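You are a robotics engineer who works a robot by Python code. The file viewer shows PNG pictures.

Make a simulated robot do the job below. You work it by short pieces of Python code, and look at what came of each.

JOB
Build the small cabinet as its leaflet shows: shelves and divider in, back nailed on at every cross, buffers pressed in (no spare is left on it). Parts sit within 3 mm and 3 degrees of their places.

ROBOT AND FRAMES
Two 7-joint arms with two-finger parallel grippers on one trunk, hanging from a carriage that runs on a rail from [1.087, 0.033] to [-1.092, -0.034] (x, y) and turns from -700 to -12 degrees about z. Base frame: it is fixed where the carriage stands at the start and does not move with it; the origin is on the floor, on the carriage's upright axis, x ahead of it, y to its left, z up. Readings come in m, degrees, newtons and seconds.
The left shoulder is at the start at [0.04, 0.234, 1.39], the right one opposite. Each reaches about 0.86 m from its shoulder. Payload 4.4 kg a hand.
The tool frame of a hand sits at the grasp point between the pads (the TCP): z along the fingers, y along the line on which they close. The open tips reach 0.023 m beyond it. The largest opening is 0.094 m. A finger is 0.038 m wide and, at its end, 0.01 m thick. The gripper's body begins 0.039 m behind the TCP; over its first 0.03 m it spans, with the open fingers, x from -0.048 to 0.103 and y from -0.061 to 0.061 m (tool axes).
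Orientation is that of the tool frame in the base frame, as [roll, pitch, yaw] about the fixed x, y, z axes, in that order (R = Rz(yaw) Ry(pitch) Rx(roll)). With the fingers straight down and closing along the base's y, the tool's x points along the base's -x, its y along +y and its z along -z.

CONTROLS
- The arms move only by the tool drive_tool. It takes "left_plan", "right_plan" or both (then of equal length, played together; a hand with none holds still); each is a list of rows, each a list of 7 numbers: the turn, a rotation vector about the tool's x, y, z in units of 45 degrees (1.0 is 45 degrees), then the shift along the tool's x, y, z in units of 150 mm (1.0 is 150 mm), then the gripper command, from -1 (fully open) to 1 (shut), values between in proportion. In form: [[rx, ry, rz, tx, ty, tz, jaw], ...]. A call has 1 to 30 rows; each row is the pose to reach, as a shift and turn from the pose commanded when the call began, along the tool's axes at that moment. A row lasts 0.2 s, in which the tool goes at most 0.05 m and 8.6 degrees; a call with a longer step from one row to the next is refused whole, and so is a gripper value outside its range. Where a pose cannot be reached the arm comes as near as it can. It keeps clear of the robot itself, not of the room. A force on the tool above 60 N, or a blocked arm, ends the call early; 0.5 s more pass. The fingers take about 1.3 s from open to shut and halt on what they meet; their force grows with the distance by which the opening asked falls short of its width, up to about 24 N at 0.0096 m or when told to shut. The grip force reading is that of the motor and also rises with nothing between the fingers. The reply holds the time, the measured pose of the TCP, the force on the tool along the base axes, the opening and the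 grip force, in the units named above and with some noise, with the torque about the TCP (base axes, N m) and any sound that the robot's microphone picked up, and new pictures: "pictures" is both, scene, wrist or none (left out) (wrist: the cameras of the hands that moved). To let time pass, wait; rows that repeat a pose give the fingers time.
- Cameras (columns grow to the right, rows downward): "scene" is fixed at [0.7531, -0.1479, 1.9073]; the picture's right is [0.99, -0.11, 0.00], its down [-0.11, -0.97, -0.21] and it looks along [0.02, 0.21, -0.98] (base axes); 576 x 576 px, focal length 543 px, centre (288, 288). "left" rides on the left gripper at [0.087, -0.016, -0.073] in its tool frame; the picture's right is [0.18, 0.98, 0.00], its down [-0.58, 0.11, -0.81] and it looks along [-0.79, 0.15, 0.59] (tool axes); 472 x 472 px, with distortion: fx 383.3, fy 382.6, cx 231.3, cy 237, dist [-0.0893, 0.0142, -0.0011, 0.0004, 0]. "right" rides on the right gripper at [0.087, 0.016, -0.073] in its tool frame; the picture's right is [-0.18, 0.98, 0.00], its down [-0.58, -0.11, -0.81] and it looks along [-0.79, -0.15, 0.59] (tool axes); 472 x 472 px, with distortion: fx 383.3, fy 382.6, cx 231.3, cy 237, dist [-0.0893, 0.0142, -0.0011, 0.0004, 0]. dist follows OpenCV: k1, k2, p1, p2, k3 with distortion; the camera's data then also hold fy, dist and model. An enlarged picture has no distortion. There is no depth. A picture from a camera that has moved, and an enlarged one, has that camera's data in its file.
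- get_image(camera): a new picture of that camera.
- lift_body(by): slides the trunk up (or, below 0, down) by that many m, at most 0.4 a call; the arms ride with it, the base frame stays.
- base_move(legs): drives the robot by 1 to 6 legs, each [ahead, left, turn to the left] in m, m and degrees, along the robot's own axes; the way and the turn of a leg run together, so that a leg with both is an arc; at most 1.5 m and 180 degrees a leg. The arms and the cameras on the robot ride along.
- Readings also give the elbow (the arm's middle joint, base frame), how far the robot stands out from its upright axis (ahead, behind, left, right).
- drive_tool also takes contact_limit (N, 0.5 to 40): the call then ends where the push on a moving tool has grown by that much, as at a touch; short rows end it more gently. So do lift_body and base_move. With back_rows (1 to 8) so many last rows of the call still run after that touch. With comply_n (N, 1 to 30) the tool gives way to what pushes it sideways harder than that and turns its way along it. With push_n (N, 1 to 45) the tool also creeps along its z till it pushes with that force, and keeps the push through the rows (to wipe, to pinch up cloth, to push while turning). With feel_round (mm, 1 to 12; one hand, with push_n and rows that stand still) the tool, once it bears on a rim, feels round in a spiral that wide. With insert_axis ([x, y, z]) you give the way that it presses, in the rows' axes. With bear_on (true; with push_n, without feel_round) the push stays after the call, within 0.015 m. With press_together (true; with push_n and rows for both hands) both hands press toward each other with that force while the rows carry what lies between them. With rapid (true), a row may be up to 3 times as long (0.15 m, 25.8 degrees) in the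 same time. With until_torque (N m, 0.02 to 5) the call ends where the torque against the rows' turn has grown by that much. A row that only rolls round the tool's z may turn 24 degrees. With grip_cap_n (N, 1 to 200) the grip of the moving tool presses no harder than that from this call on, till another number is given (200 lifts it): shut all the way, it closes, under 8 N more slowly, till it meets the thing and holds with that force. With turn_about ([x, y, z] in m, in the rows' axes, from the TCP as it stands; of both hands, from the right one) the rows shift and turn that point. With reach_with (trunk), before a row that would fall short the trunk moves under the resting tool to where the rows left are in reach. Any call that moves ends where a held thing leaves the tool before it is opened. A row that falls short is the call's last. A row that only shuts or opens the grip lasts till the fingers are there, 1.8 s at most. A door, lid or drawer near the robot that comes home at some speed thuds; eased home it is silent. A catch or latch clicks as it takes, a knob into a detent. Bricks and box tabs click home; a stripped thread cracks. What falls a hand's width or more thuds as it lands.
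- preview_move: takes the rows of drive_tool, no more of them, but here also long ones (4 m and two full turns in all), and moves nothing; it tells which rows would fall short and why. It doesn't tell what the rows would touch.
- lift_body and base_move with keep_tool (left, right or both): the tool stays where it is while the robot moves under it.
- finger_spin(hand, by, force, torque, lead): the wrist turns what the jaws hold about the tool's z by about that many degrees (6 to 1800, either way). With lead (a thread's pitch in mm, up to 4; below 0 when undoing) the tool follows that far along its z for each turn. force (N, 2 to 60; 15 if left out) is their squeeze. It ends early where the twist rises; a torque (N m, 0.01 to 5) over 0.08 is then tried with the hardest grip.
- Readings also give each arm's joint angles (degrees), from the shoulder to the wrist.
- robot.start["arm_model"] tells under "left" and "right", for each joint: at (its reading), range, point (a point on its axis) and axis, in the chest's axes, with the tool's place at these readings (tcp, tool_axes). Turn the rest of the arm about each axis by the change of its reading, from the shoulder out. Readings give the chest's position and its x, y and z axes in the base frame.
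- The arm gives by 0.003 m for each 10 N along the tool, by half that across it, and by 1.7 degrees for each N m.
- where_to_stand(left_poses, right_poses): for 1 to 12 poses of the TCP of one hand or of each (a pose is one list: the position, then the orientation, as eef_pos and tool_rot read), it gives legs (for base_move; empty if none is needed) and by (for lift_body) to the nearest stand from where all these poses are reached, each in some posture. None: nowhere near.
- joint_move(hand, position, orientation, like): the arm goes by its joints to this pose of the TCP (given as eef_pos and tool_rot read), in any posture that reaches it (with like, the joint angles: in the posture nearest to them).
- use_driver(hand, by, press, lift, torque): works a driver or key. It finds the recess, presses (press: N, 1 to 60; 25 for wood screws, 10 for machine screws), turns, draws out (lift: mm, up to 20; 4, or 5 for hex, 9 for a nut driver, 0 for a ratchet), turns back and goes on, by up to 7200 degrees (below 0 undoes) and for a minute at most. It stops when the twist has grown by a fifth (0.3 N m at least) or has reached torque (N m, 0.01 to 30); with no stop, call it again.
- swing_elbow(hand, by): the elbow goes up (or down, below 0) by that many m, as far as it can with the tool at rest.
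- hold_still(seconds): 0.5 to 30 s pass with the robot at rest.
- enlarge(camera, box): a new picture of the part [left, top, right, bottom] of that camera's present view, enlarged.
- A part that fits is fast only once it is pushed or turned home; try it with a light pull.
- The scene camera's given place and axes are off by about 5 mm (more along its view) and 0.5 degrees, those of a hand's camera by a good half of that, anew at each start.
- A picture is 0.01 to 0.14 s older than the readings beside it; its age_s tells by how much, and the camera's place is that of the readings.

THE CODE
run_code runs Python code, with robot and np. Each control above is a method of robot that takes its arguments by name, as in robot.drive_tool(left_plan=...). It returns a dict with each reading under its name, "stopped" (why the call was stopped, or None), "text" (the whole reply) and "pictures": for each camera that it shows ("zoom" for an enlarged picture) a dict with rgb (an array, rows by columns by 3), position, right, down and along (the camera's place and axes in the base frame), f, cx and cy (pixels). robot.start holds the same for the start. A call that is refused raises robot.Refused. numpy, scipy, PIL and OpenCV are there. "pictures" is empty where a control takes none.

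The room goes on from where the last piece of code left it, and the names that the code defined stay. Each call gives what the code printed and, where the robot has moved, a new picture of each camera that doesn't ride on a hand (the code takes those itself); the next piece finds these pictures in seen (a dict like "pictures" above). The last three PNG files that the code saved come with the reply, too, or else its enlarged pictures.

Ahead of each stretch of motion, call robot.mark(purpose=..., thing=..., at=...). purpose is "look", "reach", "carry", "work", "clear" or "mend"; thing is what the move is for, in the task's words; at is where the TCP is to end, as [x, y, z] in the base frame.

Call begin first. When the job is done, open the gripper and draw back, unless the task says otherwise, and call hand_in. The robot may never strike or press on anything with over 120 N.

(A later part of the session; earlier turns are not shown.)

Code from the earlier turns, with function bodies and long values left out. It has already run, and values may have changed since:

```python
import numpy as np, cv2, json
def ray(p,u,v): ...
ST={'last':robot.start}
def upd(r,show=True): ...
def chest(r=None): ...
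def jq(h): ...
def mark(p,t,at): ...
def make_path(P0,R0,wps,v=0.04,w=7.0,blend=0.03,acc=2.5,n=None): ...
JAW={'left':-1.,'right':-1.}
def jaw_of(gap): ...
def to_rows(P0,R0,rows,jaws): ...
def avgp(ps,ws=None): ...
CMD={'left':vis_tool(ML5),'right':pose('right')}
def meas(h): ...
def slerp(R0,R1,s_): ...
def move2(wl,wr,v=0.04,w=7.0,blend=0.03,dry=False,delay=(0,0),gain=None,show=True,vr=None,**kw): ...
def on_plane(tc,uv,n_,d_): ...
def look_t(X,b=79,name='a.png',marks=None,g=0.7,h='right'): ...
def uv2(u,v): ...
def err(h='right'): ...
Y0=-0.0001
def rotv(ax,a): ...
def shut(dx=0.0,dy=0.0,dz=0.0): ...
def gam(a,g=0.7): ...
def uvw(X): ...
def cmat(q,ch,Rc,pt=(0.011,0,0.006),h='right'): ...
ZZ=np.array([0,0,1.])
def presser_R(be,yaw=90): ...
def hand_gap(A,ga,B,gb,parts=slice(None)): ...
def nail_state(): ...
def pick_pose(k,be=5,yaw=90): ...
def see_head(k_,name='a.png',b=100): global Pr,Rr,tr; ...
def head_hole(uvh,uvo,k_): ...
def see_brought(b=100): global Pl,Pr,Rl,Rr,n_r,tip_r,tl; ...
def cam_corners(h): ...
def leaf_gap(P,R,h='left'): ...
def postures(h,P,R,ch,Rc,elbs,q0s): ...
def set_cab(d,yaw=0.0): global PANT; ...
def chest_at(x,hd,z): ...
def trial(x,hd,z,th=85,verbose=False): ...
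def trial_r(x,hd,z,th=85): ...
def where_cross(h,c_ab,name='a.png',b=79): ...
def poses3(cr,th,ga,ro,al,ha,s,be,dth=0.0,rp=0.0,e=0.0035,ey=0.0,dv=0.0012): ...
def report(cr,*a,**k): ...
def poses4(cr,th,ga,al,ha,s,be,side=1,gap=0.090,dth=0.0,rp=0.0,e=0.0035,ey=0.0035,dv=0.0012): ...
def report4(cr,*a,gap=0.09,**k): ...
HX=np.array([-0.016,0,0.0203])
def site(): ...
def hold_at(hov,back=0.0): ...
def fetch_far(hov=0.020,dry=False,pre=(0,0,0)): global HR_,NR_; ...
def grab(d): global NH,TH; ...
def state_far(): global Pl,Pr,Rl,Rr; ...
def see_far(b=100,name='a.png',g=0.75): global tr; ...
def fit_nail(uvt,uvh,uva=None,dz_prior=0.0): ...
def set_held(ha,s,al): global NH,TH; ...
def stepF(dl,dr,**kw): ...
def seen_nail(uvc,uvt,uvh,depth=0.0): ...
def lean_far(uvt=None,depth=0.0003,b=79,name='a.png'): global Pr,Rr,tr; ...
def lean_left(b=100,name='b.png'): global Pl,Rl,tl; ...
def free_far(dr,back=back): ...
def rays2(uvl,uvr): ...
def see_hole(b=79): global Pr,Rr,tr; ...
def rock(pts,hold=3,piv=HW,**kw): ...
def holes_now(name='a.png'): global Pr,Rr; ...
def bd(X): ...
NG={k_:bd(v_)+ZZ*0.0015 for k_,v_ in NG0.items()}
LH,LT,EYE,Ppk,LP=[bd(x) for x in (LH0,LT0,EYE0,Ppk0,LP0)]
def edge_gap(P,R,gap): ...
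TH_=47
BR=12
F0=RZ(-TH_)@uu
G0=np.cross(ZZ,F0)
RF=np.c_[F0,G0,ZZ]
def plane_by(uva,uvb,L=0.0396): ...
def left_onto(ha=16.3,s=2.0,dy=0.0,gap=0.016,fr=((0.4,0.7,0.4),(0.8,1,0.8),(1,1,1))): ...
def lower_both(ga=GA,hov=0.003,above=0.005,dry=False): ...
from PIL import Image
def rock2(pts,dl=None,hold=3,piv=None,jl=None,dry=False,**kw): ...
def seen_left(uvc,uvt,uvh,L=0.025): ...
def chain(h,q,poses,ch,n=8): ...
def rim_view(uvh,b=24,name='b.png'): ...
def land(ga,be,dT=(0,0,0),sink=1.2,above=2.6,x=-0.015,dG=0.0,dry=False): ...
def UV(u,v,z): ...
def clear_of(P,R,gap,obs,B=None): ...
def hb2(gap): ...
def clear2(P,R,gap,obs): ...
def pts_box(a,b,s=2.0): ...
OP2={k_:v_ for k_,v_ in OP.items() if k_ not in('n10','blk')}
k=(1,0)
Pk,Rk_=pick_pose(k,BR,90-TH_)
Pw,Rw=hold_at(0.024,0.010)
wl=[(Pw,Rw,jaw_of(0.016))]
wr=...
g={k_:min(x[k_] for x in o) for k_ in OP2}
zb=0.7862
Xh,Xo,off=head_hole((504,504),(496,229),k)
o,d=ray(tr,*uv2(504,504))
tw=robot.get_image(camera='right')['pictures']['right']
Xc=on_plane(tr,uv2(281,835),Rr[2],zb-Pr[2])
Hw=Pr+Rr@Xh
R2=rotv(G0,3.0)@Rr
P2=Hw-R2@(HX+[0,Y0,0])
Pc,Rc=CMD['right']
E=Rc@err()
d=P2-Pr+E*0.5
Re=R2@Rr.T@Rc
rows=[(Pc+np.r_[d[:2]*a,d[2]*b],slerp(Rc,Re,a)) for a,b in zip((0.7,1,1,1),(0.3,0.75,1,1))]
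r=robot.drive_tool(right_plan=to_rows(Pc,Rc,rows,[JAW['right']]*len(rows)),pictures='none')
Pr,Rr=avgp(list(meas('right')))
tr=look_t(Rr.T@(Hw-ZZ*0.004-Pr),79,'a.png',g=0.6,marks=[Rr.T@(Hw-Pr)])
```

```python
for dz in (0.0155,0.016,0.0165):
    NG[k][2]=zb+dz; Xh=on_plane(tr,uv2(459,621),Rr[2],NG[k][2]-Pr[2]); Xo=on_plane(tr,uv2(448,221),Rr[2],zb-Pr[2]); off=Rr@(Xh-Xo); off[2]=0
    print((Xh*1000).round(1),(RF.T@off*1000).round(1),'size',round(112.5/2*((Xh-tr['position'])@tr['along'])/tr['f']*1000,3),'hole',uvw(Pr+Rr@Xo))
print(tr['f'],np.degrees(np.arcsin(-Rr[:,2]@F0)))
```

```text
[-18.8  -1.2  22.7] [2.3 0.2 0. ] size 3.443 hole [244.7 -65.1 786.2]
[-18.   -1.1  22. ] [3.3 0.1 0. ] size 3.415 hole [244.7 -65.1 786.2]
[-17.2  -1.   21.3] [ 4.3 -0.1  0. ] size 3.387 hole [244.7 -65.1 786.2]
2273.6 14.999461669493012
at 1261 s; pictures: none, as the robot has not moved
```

```python
Xh=np.array([-0.0174,-0.001,0.0215]); pre=np.array([-2.7,-0.9,1.5])
P,R=CMD['right']; HR_=np.array([Xh[0]-pre[0]*0.001,0,Xh[2]-pre[2]*0.001]); NR_=rotv(np.array([0,1.,0]),13)@np.array([0,0,1.]); T_=HR_+NR_*0.0262
Rfetch=presser_R(22.5,90-TH_); Pe=site()+ZZ*0.024-Rfetch@T_
d=pre*0.001; r=robot.drive_tool(right_plan=[[0,0,0,*(d/0.15),JAW['right']]]*2+[[0,0,0,*(d/0.15),1]]*2,grip_cap_n=200,pictures='none'); upd(r,False); CMD['right']=(P+R@d,R); JAW['right']=1.0
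print('shut',r['right_finger_gap'],r['right_grasp_force'],r['right_contact_force'])
if 0.0015<r['right_finger_gap']<0.003:
    P,R=CMD['right']; o=-F0*0.0052; o2=-F0*0.0042
    P2=np.r_[P[:2]+o2[:2],0.96]; P3=Pe+F0*0.02+ZZ*0.025
    rows=make_path(P+o2+ZZ*0.02,R,[(P2,R),(np.r_[P2[:2]*0.75+P3[:2]*0.25,0.985],slerp(R,Rfetch,0.3)),(P3,Rfetch),(Pe+F0*0.005+ZZ*0.005,Rfetch),(Pe,Rfetch)],0.04,7,0.016)
    rows=[(P+o*0.6+ZZ*0.0004,R,0),(P+o+ZZ*0.0008,R,0),(P+o+ZZ*0.001,R,0),(P+o*0.9+ZZ*0.003,R,0),(P+o2+ZZ*0.009,R,0),(P+o2+ZZ*0.02,R,0)]+rows+[rows[-1]]
    tips=np.array([uvw(x[0]+x[1]@T_) for x in rows]); print(tips[8:].round(0).tolist(),'gap to left',round(min(hand_gap(CMD['left'],0.016,x[:2],0.003) for x in rows[-6:]),4))
    g=[clear2(x[0],x[1],0.003,OP2) for x in rows]; print({k_:min(x[k_] for x in g) for k_ in OP2})
    mark('carry','nail',Pe); r=robot.drive_tool(right_plan=to_rows(P,R,rows,[1.0]*len(rows)),pictures='none'); upd(r,False); CMD['right']=rows[-1][:2]
    print(len(rows),r['stopped'],r['right_finger_gap'],r['right_contact_force'],'err',(err()*1000).round(1)); see_brought()
```

```text
shut 0.0022 23.8 [0.1, 0.3, 0.6]
[[243.0, -64.0, 865.0], [243.0, -64.0, 903.0], [224.0, -53.0, 924.0], [191.0, -36.0, 935.0], [158.0, -18.0, 943.0], [125.0, 1.0, 942.0], [91.0, 19.0, 941.0], [58.0, 37.0, 940.0], [24.0, 56.0, 938.0], [-10.0, 74.0, 937.0], [-43.0, 92.0, 935.0], [-74.0, 110.0, 930.0], [-86.0, 120.0, 915.0], [-89.0, 124.0, 909.0], [-89.0, 124.0, 909.0]] gap to left 0.0082
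{'car': (18.5, 5), 'n00': (12.2, 1), 'c2': (46.6, 0), 'c3': (28.7, 5)}
23 None 0.0022 [0.0, -0.3, 0.1] err [ 1.4 -1.7  1. ]
tip-cross [ 1.9  1.2 22.5] tip in left [-13.3   2.1  40.8] ha 17.2 s -7.3 al 40.5 err l [-1.8 -0.5 -0.1]
marks [[516.0, -306.0], [513.0, 203.0], [438.0, 805.0]]
at 1268 s; pictures: scene, a.png
```

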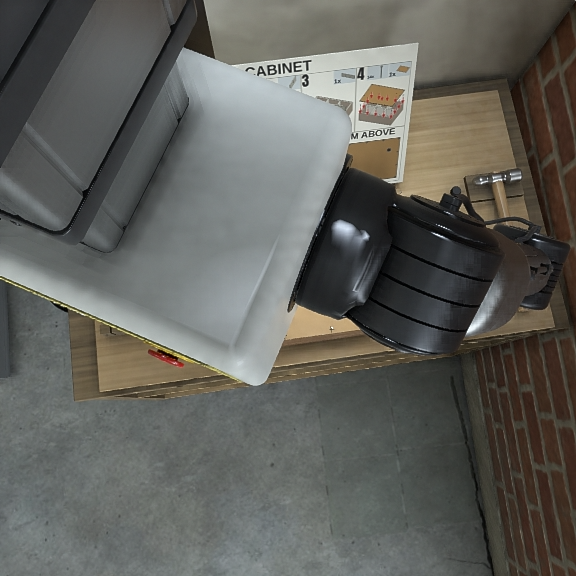

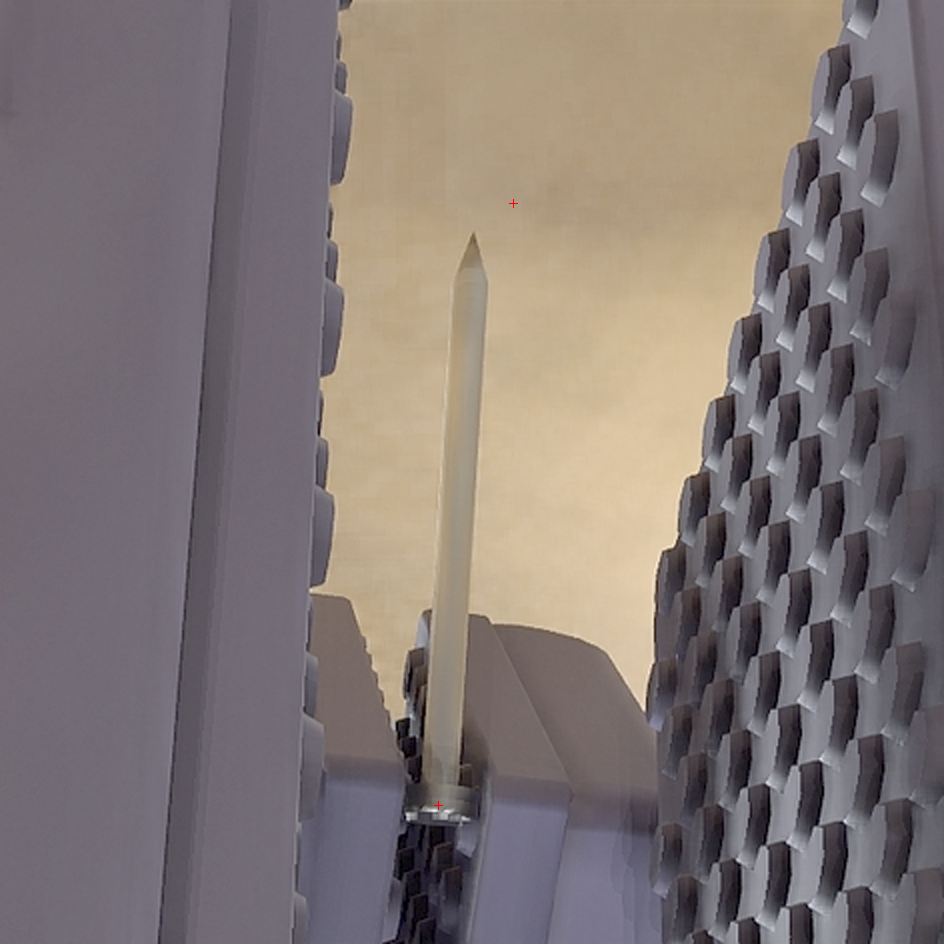

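```python
rim_view((439,819))
```

```text
model: view above the head plane -0.9 head seen - model [-0.4  0.1 -0.5] dist 156.7
px per mm 70.7
at 1268 s; pictures: b.png
```

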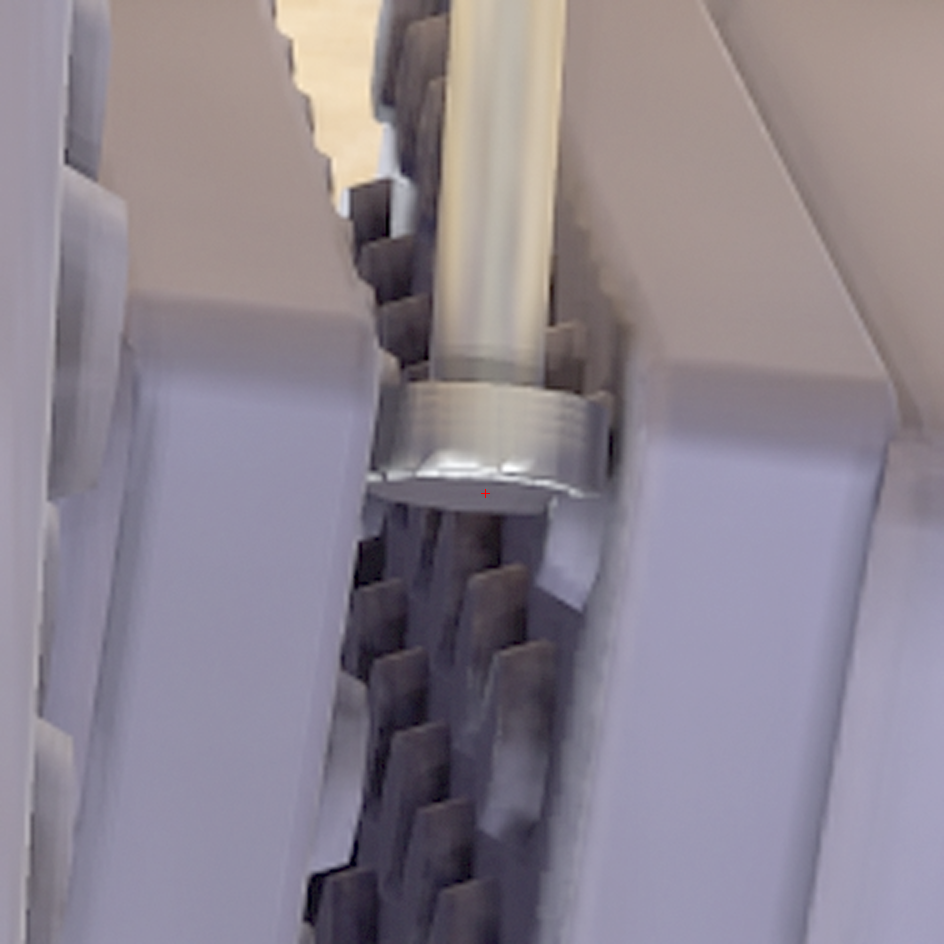

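```python
HR_=HR_-NR_*0.0006; NR_=rotv(np.array([0,1.,0]),22.6)@np.array([0,0,1.]); tip_r=HR_+NR_*0.0262; n_r=NR_
Pl,Rl=avgp(list(meas('left'))); Pr,Rr=avgp(list(meas('right')))
R2=rotv(G0,9.3)@Rr; P2=Pr+Rr@HR_-R2@HR_
Tl=Rl.T@(P2+R2@tip_r-Pl); nl=Rl.T@R2@n_r; f=np.array([-nl[2],0,nl[0]]); d=(Tl-nl*0.0156+f*0.0005-np.array([-0.019,0,0.023]))*1000; d[1]=(Tl[1]-nl[1]*0.02)*1000-0.5
print('al',np.degrees(np.arctan2(nl[0],nl[2])).round(1),'left move',d.round(1),'gap',round(hand_gap((Pl+Rl@d*0.001,Rl),0.016,(P2,R2),0.003)*1000,1))
Pc,Rc=CMD['right']; X=Pc+Rc@HR_; rr=[(X-rotv(G0,a)@Rc@HR_,rotv(G0,a)@Rc) for a in (3.5,7.5,9.3,9.3,9.3,9.3,9.3)]
Pc2,Rc2=CMD['left']; ll=[(Pc2+Rc2@(d*np.array(w_))*0.001,Rc2) for w_ in ((0.1,0.4,0.1),(0.35,0.8,0.35),(0.7,1,0.7),(0.92,1,0.92),(1,1,1),(1,1,1),(1,1,1))]
mark('reach','nail',ll[-1][0]); r=robot.drive_tool(left_plan=to_rows(Pc2,Rc2,ll,[JAW['left']]*7),right_plan=to_rows(Pc,Rc,rr,[1.0]*7),pictures='none'); upd(r,False); CMD['left']=ll[-1]; CMD['right']=rr[-1]
print(r['left_mean force'],r['right_mean force'],r['right_finger_gap']); see_brought()
```

```text
al 40.2 left move [-5.3  1.6  5.8] gap 1.3
[0.18, -0.13, -0.09] [-0.27, -0.21, -0.23] 0.0022
tip-cross [ 0.  -0.2 23. ] tip in left [-8.6 -2.1 33.9] ha 15.0 s 0.9 al 40.3 err l [-1.3 -0.2  0.5]
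marks [[577.0, -352.0], [516.0, 186.0], [438.0, 823.0]]
at 1269 s; pictures: scene, a.png
```

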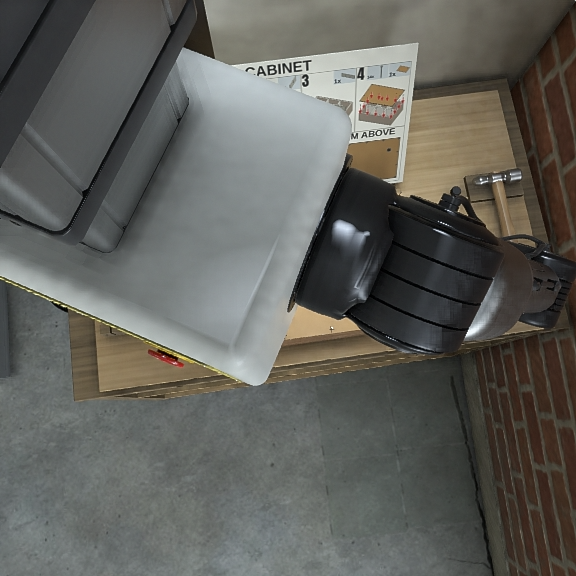

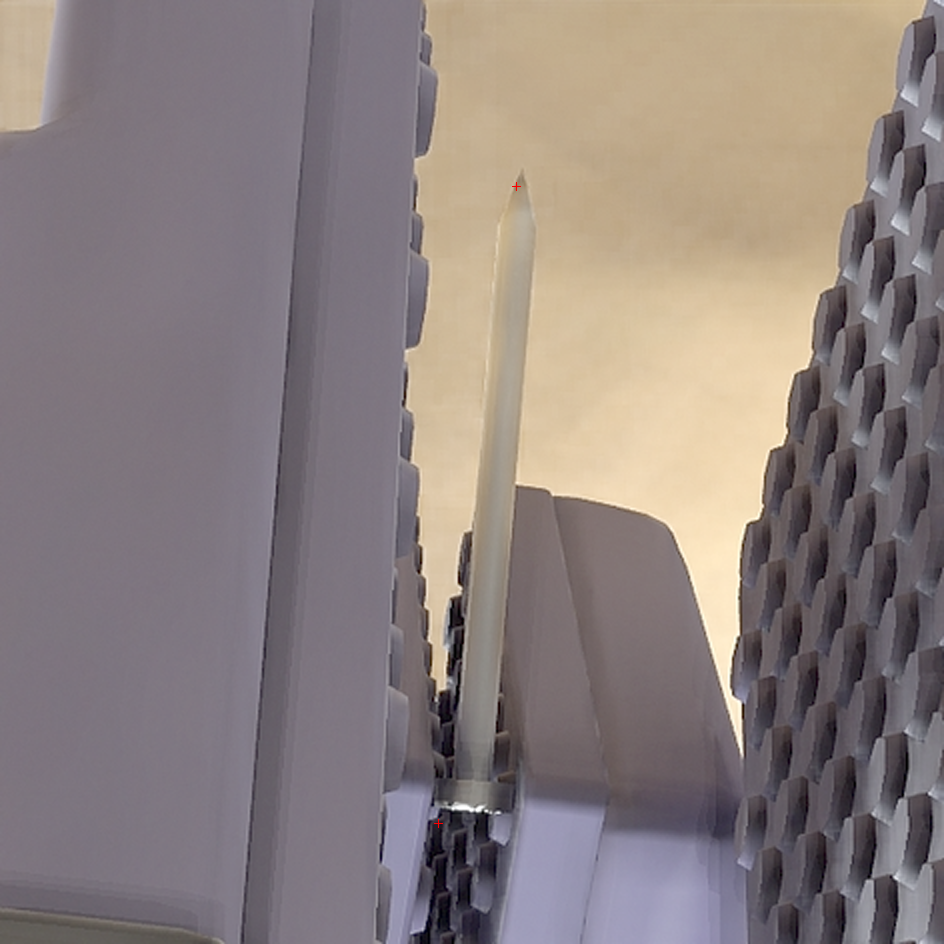

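```python
HR_=HR_+NR_*0.0006
grab((-0.8,-1.2,0.7))
```

```text
0.0008 24.4 [0.18, 0.24, 0.02] [-0.08, 0.04, 0.09]
tip-cross [ 0.2  0.2 22.5] tip in left [-7.9 -0.1 33.7] ha 15.3 s 1.5 al 40.3 err l [-0.8 -0.6  0.3]
marks [[558.0, -345.0], [510.0, 184.0], [431.0, 822.0]]
at 1271 s; pictures: scene, a.png
```

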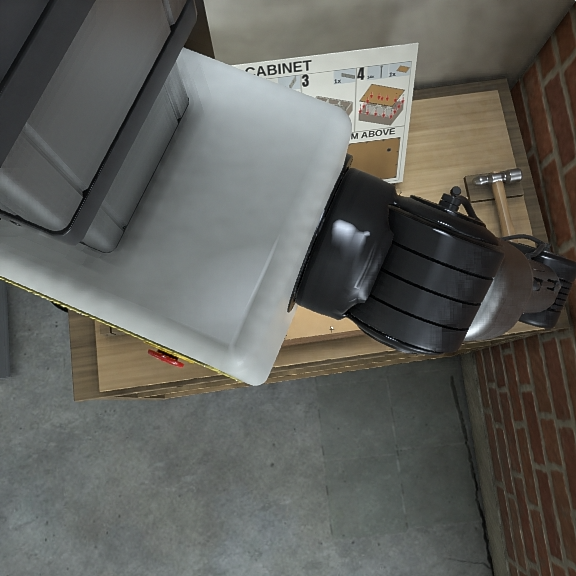

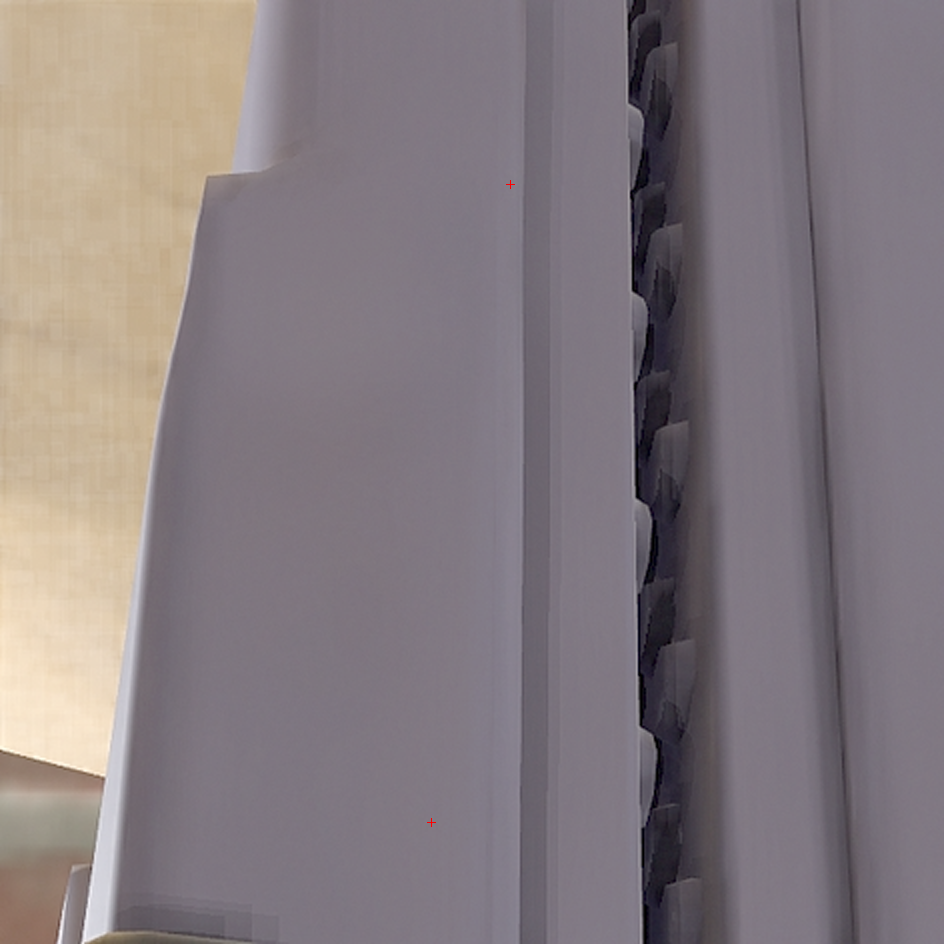

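```python
set_held(14.9,1.9,40.3); Rpress=presser_R(22.0,90-TH_); lower_both(29.5,dry=True); lower_both(29.5,hov=0.002)
```

```text
lean 10.8 edge when down 0.5 leaf [0.0005 0.0341 0.0517]
gaps [4.2, 7.2, 7.2, 7.3, 7.4, 7.5, 7.4, 7.4, 7.4]
lean 10.8 edge when down 0.5 leaf [0.0005 0.0341 0.0517]
gaps [4.2, 7.2, 7.2, 7.3, 7.4, 7.5, 7.4, 7.4, 7.4]
None 0.0008 23.6 0.0201 [-0.07, -0.24, -0.1] [0.14, 0.23, -0.11]
FGZ: tip [0.4 1.  1.2] head [ 5.3  1.1 26.9] finger [ 8.  -0.8 32.1] head in right [-15.5  -1.9  28.9]
marks [[477.0, 146.0], [434.0, 187.0], [466.0, 845.0]]
at 1273 s; pictures: scene, a.png
```

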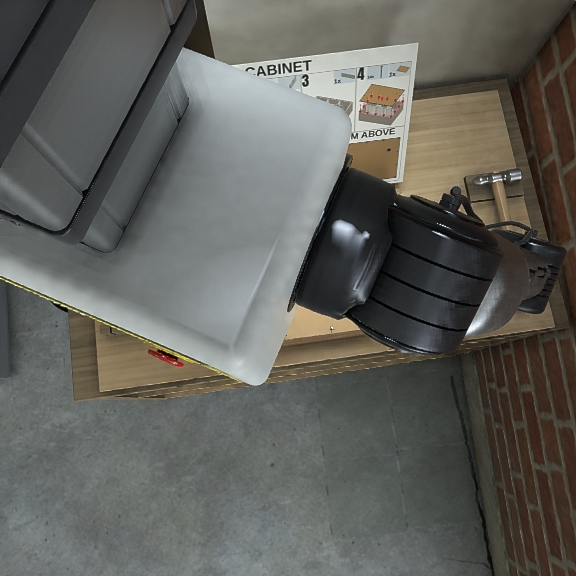

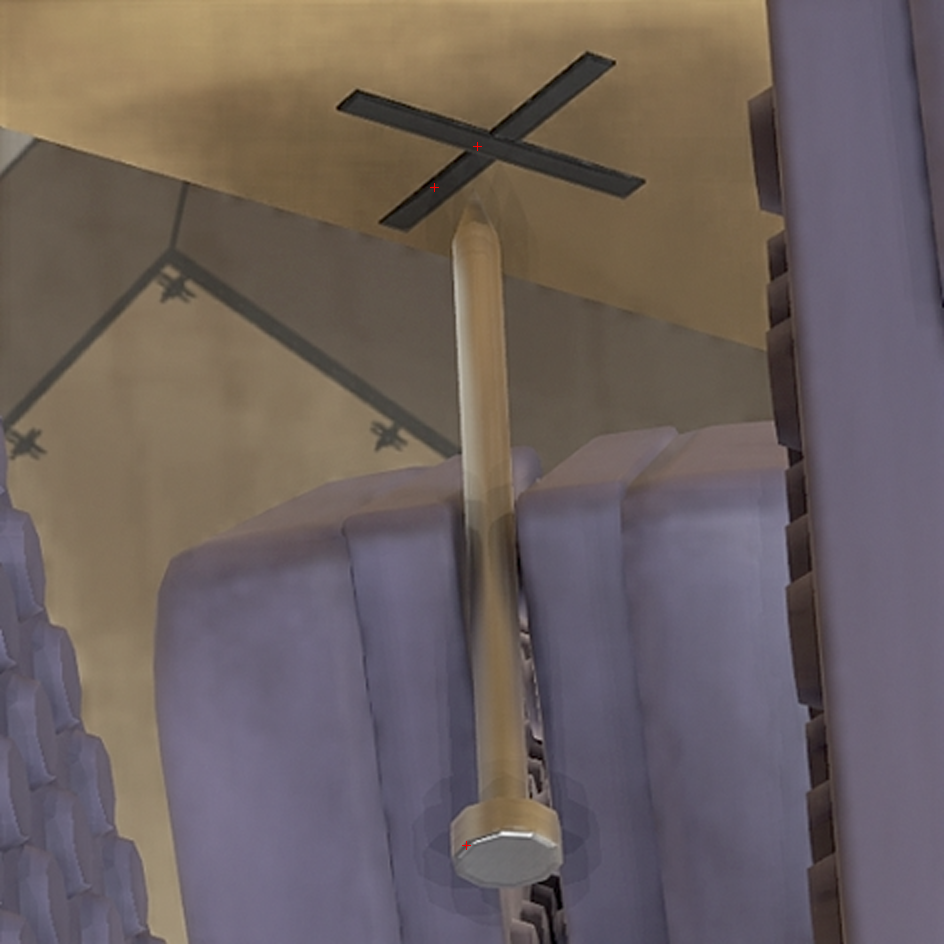

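```python
mark('carry','nail',Pl-ZZ*0.002)
F=stepF([(0.6,-0.5,-0.6),(0.8,-0.6,-1.8),(0.8,-0.6,-2.6)],[(-0.5,0,-1.4),(-1.1,0,-2.9),(-1.4,0,-3.7)],hold=3)
see_far(79)
```

```text
FL [-0.1 -0.   0.3] FR [ 0.3 -0.4 -0. ] gaps 0.0008 0.0201 grip 24.2  []
FGZ: tip [ 1.   0.2 -0. ] head [ 6.   0.3 25.7] finger [ 7.2 -1.4 28. ] head in right [-15.2  -1.6  25.6]
marks [[475.0, 162.0], [451.0, 158.0], [485.0, 833.0]]
at 1275 s; pictures: scene, a.png
```

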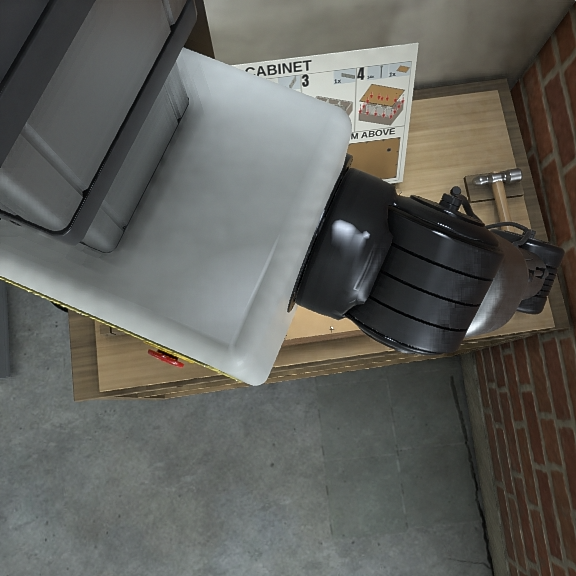

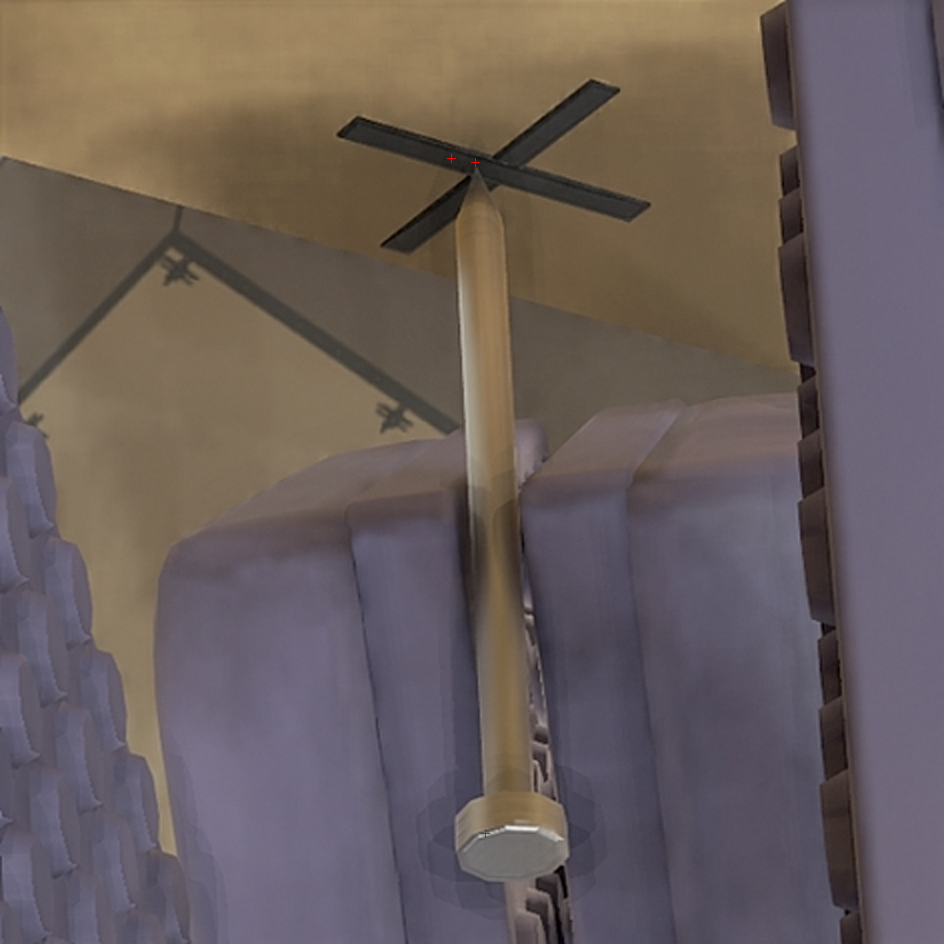

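```python
Cw,Tw,Hw=seen_nail((492,168),(476,165),(513,854),0.0); print('err',(err()*1000).round(1),'errL',(RF.T@CMD['left'][1]@err('left')*1000).round(1))
```

```text
point - cross FG [0.3 0.5] uv [0.6 0.1] lean F,G [8.9 0.4] head in right [-16.7  -1.   25.9] cross - model [-0.5 -0.5 -0. ]
err [1.5 1.5 0.8] errL [0.9 0.4 0.7]
at 1275 s; pictures: none, as the robot has not moved
```

```python
mark('work','nail',CMD['right'][0]+RF@np.array([-0.001,0,-0.006]))
shut(-0.8,-0.3,0.0)
F=stepF([(0,0,-0.6),(0,0,-0.9),(0,0,-0.9)],[(-0.5,0,-2.0),(-0.8,0,-4.3),(-0.8,-0.2,-6.5)],hold=3)
c,T,Hd=state_far(); print((Rr.T@(Hw-ZZ*0.0003-Pr)*1000).round(1))
```

```text
shut 0.0 17.7 [0.0, -0.1, -0.6]
FL [-1.1 -0.   1.9] FR [ 2.6 -0.5 10.1] gaps 0.0008 0.0 grip 24.0  []
FGZ: tip [ 1.5  0.3 -1.1] head [ 6.4  0.4 24.6] finger [ 5.7 -0.2 25.2] head in right [-14.1  -0.6  23.3]
[-16.3   0.2  23.1]
at 1277 s; pictures: scene
```

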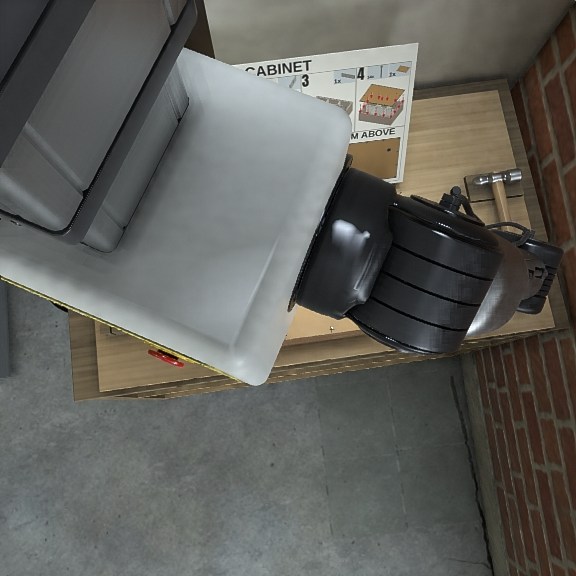

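```python
j=jaw_of(0.011); mark('clear','nail',CMD['left'][0]+RF@np.array([-0.028,-0.006,0.032]))
r=robot.drive_tool(left_plan=[[0,0,0,0,0,0,j]],pictures='none'); upd(r,False); JAW['left']=j; f=RF.T@np.array(r['right_contact_force']); print(r['left_finger_gap'],f.round(1))
dl=[(-3.5,-1,4.5),(-9,-2.5,10),(-16,-4,18),(-23,-5,26),(-28,-6,32)]
pts=[(-0.1,0,-0.1,0),(-0.3,0,-0.2,-0.5),(-0.5,0,-0.3,-3),(-0.7,-0.1,-0.3,-6.5),(-0.9,-0.1,-0.3,-10.5),(-1.1,-0.2,-0.3,-14),(-1.3,-0.3,-0.3,-16.5)]
if f[2]>4.5 and abs(f[0])<3.4:
    F=rock2(pts,dl,jl=jaw_of(0.020),piv=np.array([-0.0145,0,0.023]))
lean_left(100); t2=look_t(Rl.T@(site()+ZZ*0.025-Pl),24,'a.png',g=0.5,marks=[Rl.T@(site()+ZZ*0.0262-Pl)],h='left')
```

```text
0.0097 [ 2.2 -0.2 10.8]
FR [ 0.8  0.5 10.5] FL [-0.7  0.4  0.3] M [-0.01  0.18  0.  ] finger [ 2.3  0.3 25.6] pitch 6.1  []
left marks [[505.0, 235.0], [452.0, 745.0], [467.0, 603.0]]
at 1280 s; pictures: scene, b.png, a.png
```

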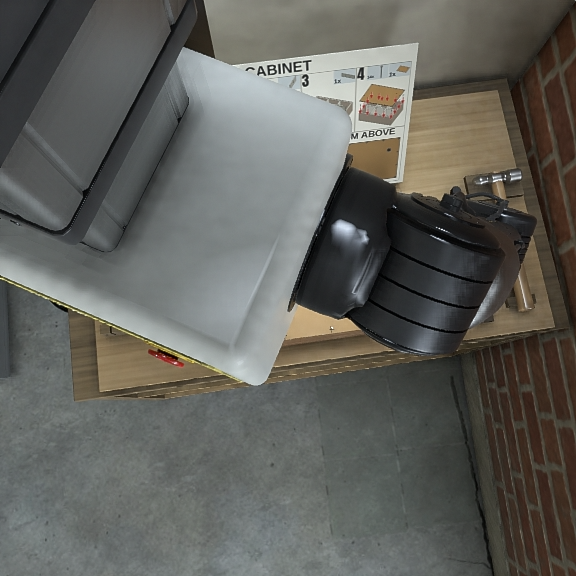

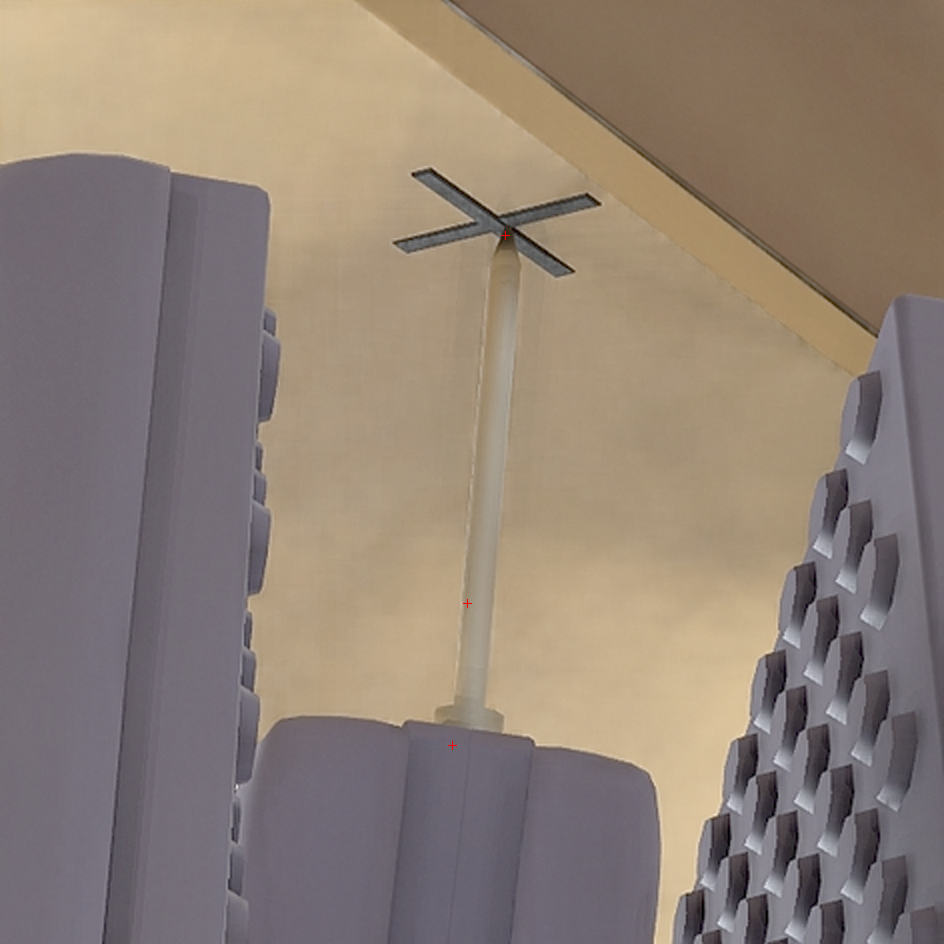

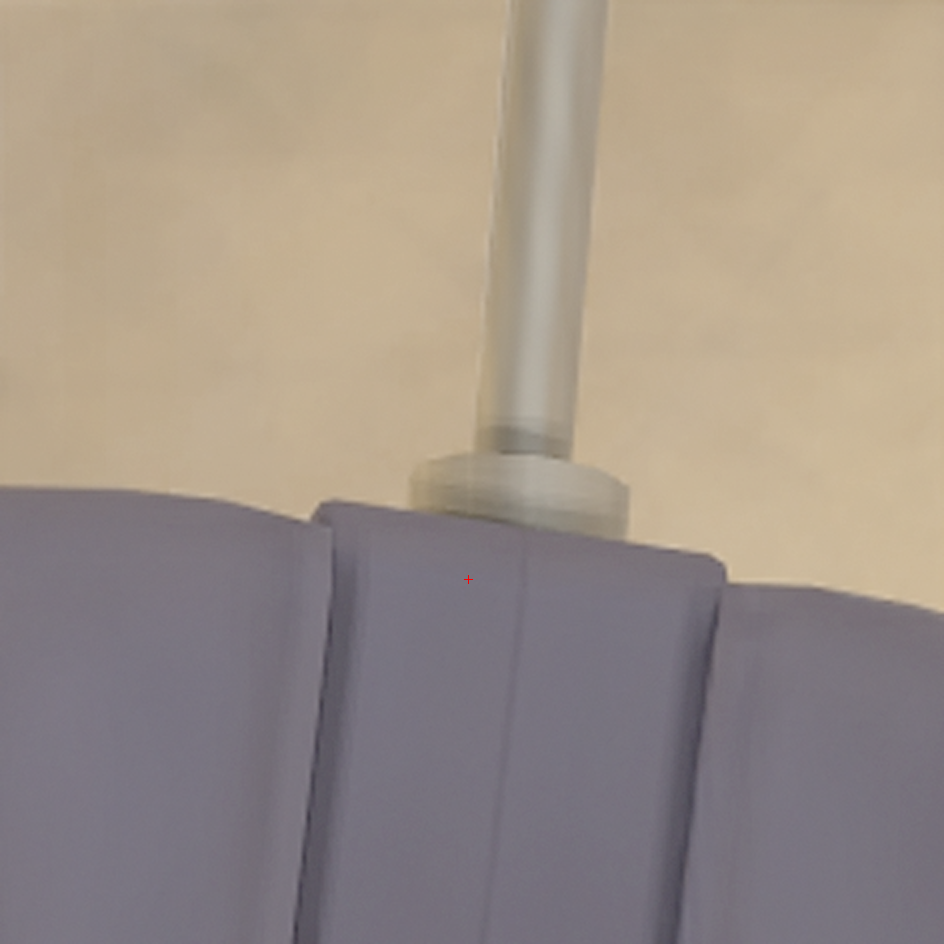

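```python
mark('work','nail',CMD['right'][0]+[0,0,-0.008])
print((RF.T@cmat(jq('right'),*chest(),pt=(-0.015,0,0.023))@RF).round(2))
F=stepF(None,(0.8,-2.0,-8.6),fr=(0.25,0.55,0.82,1),hold=3); state_far(); lean_left(100,'a.png'); f=F['right']
if 0.5<f[0]<3.8 and abs(f[1])<1.5 and 20<f[2]<30:
    F=stepF(None,[(0.1,-0.4,-1.8),(0.2,-0.9,-4.0),(0.3,-1.4,-6.3),(0.4,-1.8,-8.4),(0.4,-1.9,-10.2)],hold=3); state_far(); lean_left(100)
```

```text
[[ 0.9   0.01 -0.2 ]
 [ 0.01  0.99  0.04]
 [-0.2   0.04  0.41]]
FL [-0.   0.3 -0.2] FR [ 2.   0.5 27. ] gaps 0.0196 0.0 grip 0.0  []
FGZ: tip [-25.2  -3.6  29.9] head [-20.3  -3.5  55.7] finger [ 1.3 -0.3 23.4] head in right [-40.3   3.1  -6.4]
left marks [[502.0, 239.0], [449.0, 750.0], [464.0, 607.0]]
FL [0.2 0.2 0.1] FR [ 1.3 -0.   5.1] gaps 0.0196 0.0 grip 0.0  []
FGZ: tip [-25.1  -3.9  29.6] head [-20.3  -3.8  55.4] finger [ 5.6 -3.8  2.8] head in right [-45.7   0.  -26.9]
left marks [[498.0, 236.0], [445.0, 748.0], [460.0, 605.0]]
at 1285 s; pictures: scene, a.png, b.png
```

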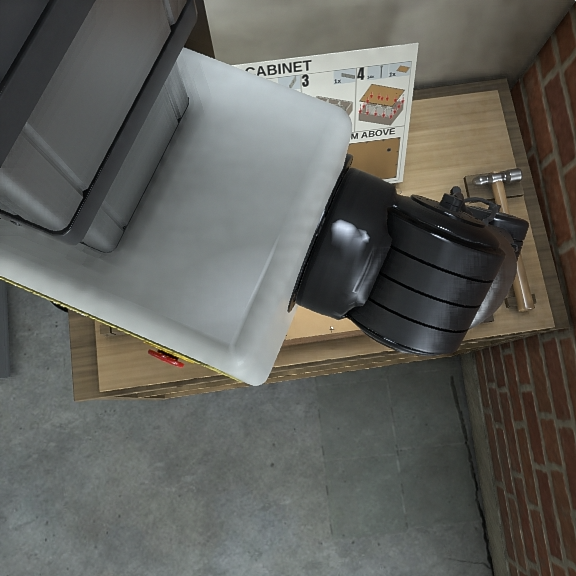

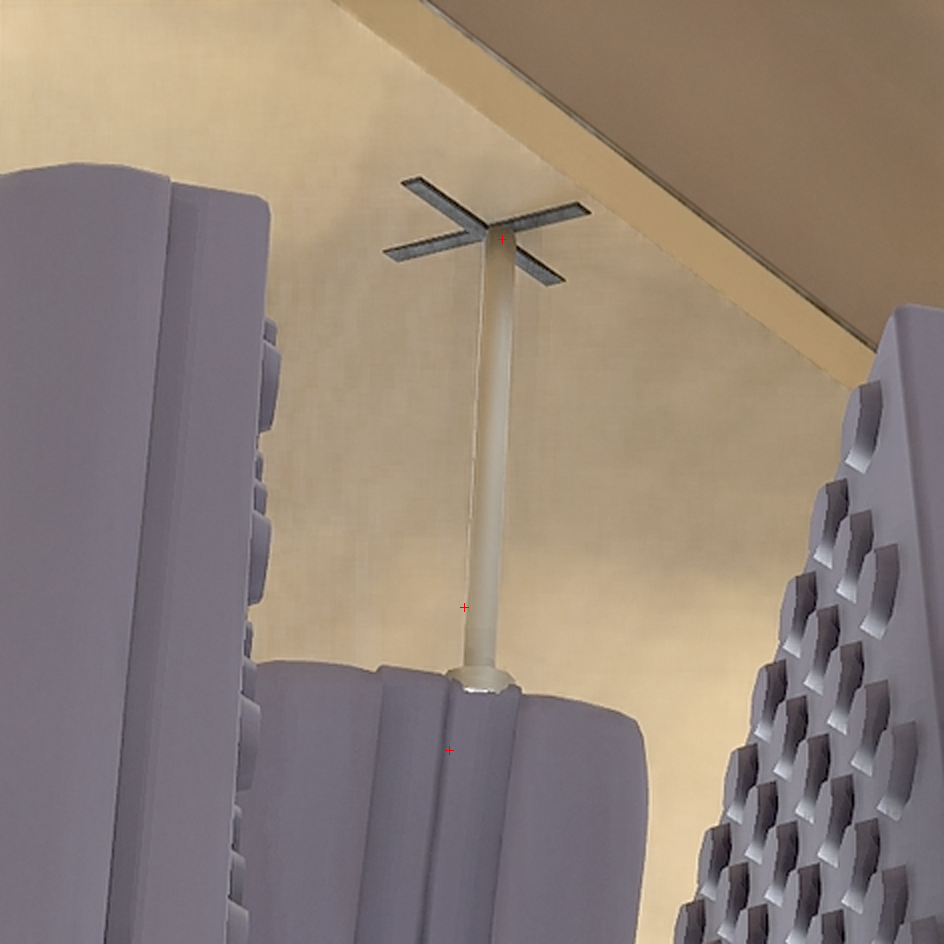

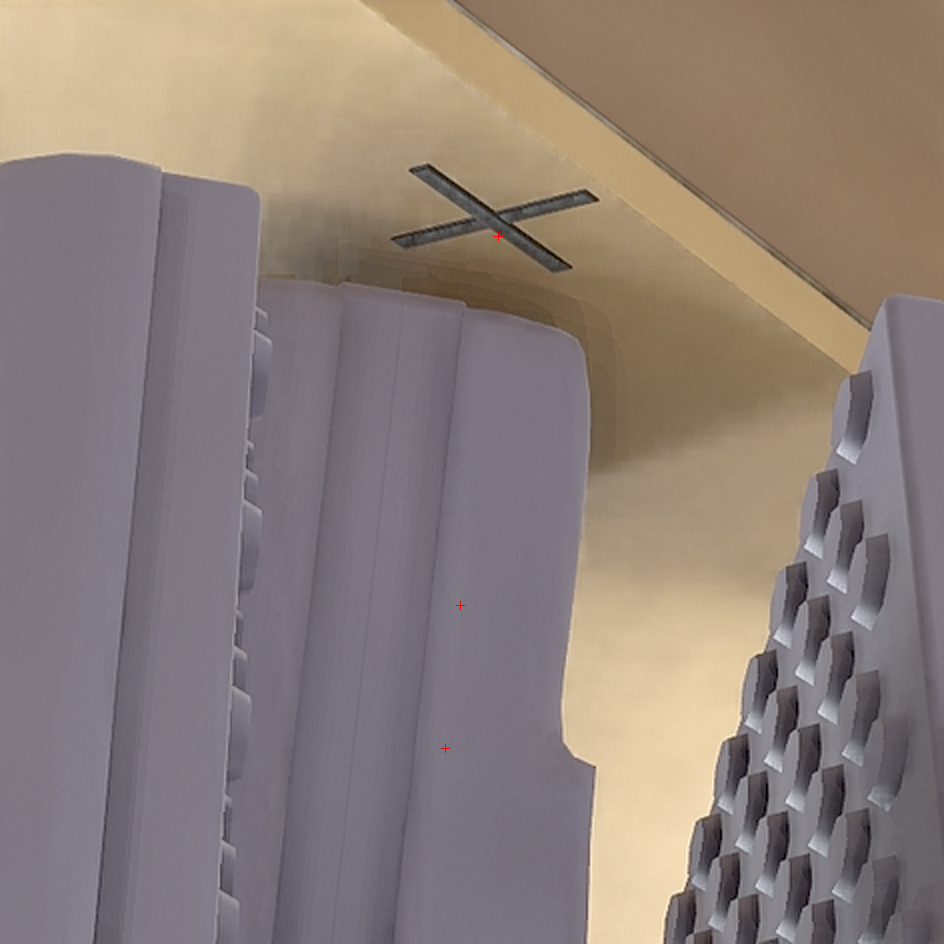

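```python
print(ST['last']['text'])
for h,nm in (('left','a.png'),('right','b.png')):
    Image.fromarray(gam(robot.get_image(camera=h)['pictures'][h]['rgb'],0.7)).resize((944,944),Image.BICUBIC).save(nm)
im=robot.get_image(camera='scene')['pictures']['scene']['rgb']; Image.fromarray(im).resize((1152,1152),Image.LANCZOS).save('c.png')
```

```text
time_s: 1283.3
left_eef_pos: [0.718, 0.2528, 0.94]
left_tool_rot: [-179.8, 29.6, 135.0]
left_contact_force: [-0.2, 0.4, 1.1]
left_mean force: [0.29, 0.03, 0.1]
left_wrist_torque: [0.03, 0.0, 0.0]
left_finger_gap: 0.0196
left_grasp_force: 0.0
left_joint angles: [18.6, 33.1, -76.7, 104.5, 46.4, -54.0, -42.6]
left_elbow: [0.353, 0.3532, 1.1812]
right_eef_pos: [0.7695, 0.2015, 0.9097]
right_tool_rot: [179.9, 5.4, -45.1]
right_contact_force: [1.2, -0.4, 5.1]
right_mean force: [0.87, -0.9, 5.09]
right_wrist_torque: [-0.09, -0.11, 0.01]
right_finger_gap: 0.0
right_grasp_force: 18.7
right_joint angles: [29.8, 22.2, -98.6, 100.7, 25.5, -70.8, 17.8]
right_elbow: [1.0435, 0.0396, 1.1772]
right joints allow a turn about the tool's z of: [220.0, -230.0]
trunk travel left (down, up): [-0.627, 0.143]
robot x, y, heading: [0.6379, 0.0179, 60.6]
stands out: [0.321, 0.094, 0.485, 0.413]
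chest position: [0.6392, 0.0199, 1.4885]
chest axes: [[0.4915, 0.8709, 0.0], [-0.8709, 0.4915, -0.0002], [-0.0002, 0.0001, 1.0]]
heard: thud
stops so far: 1, the hardest at 90 N
at 1286 s; pictures: a.png, b.png, c.png
```

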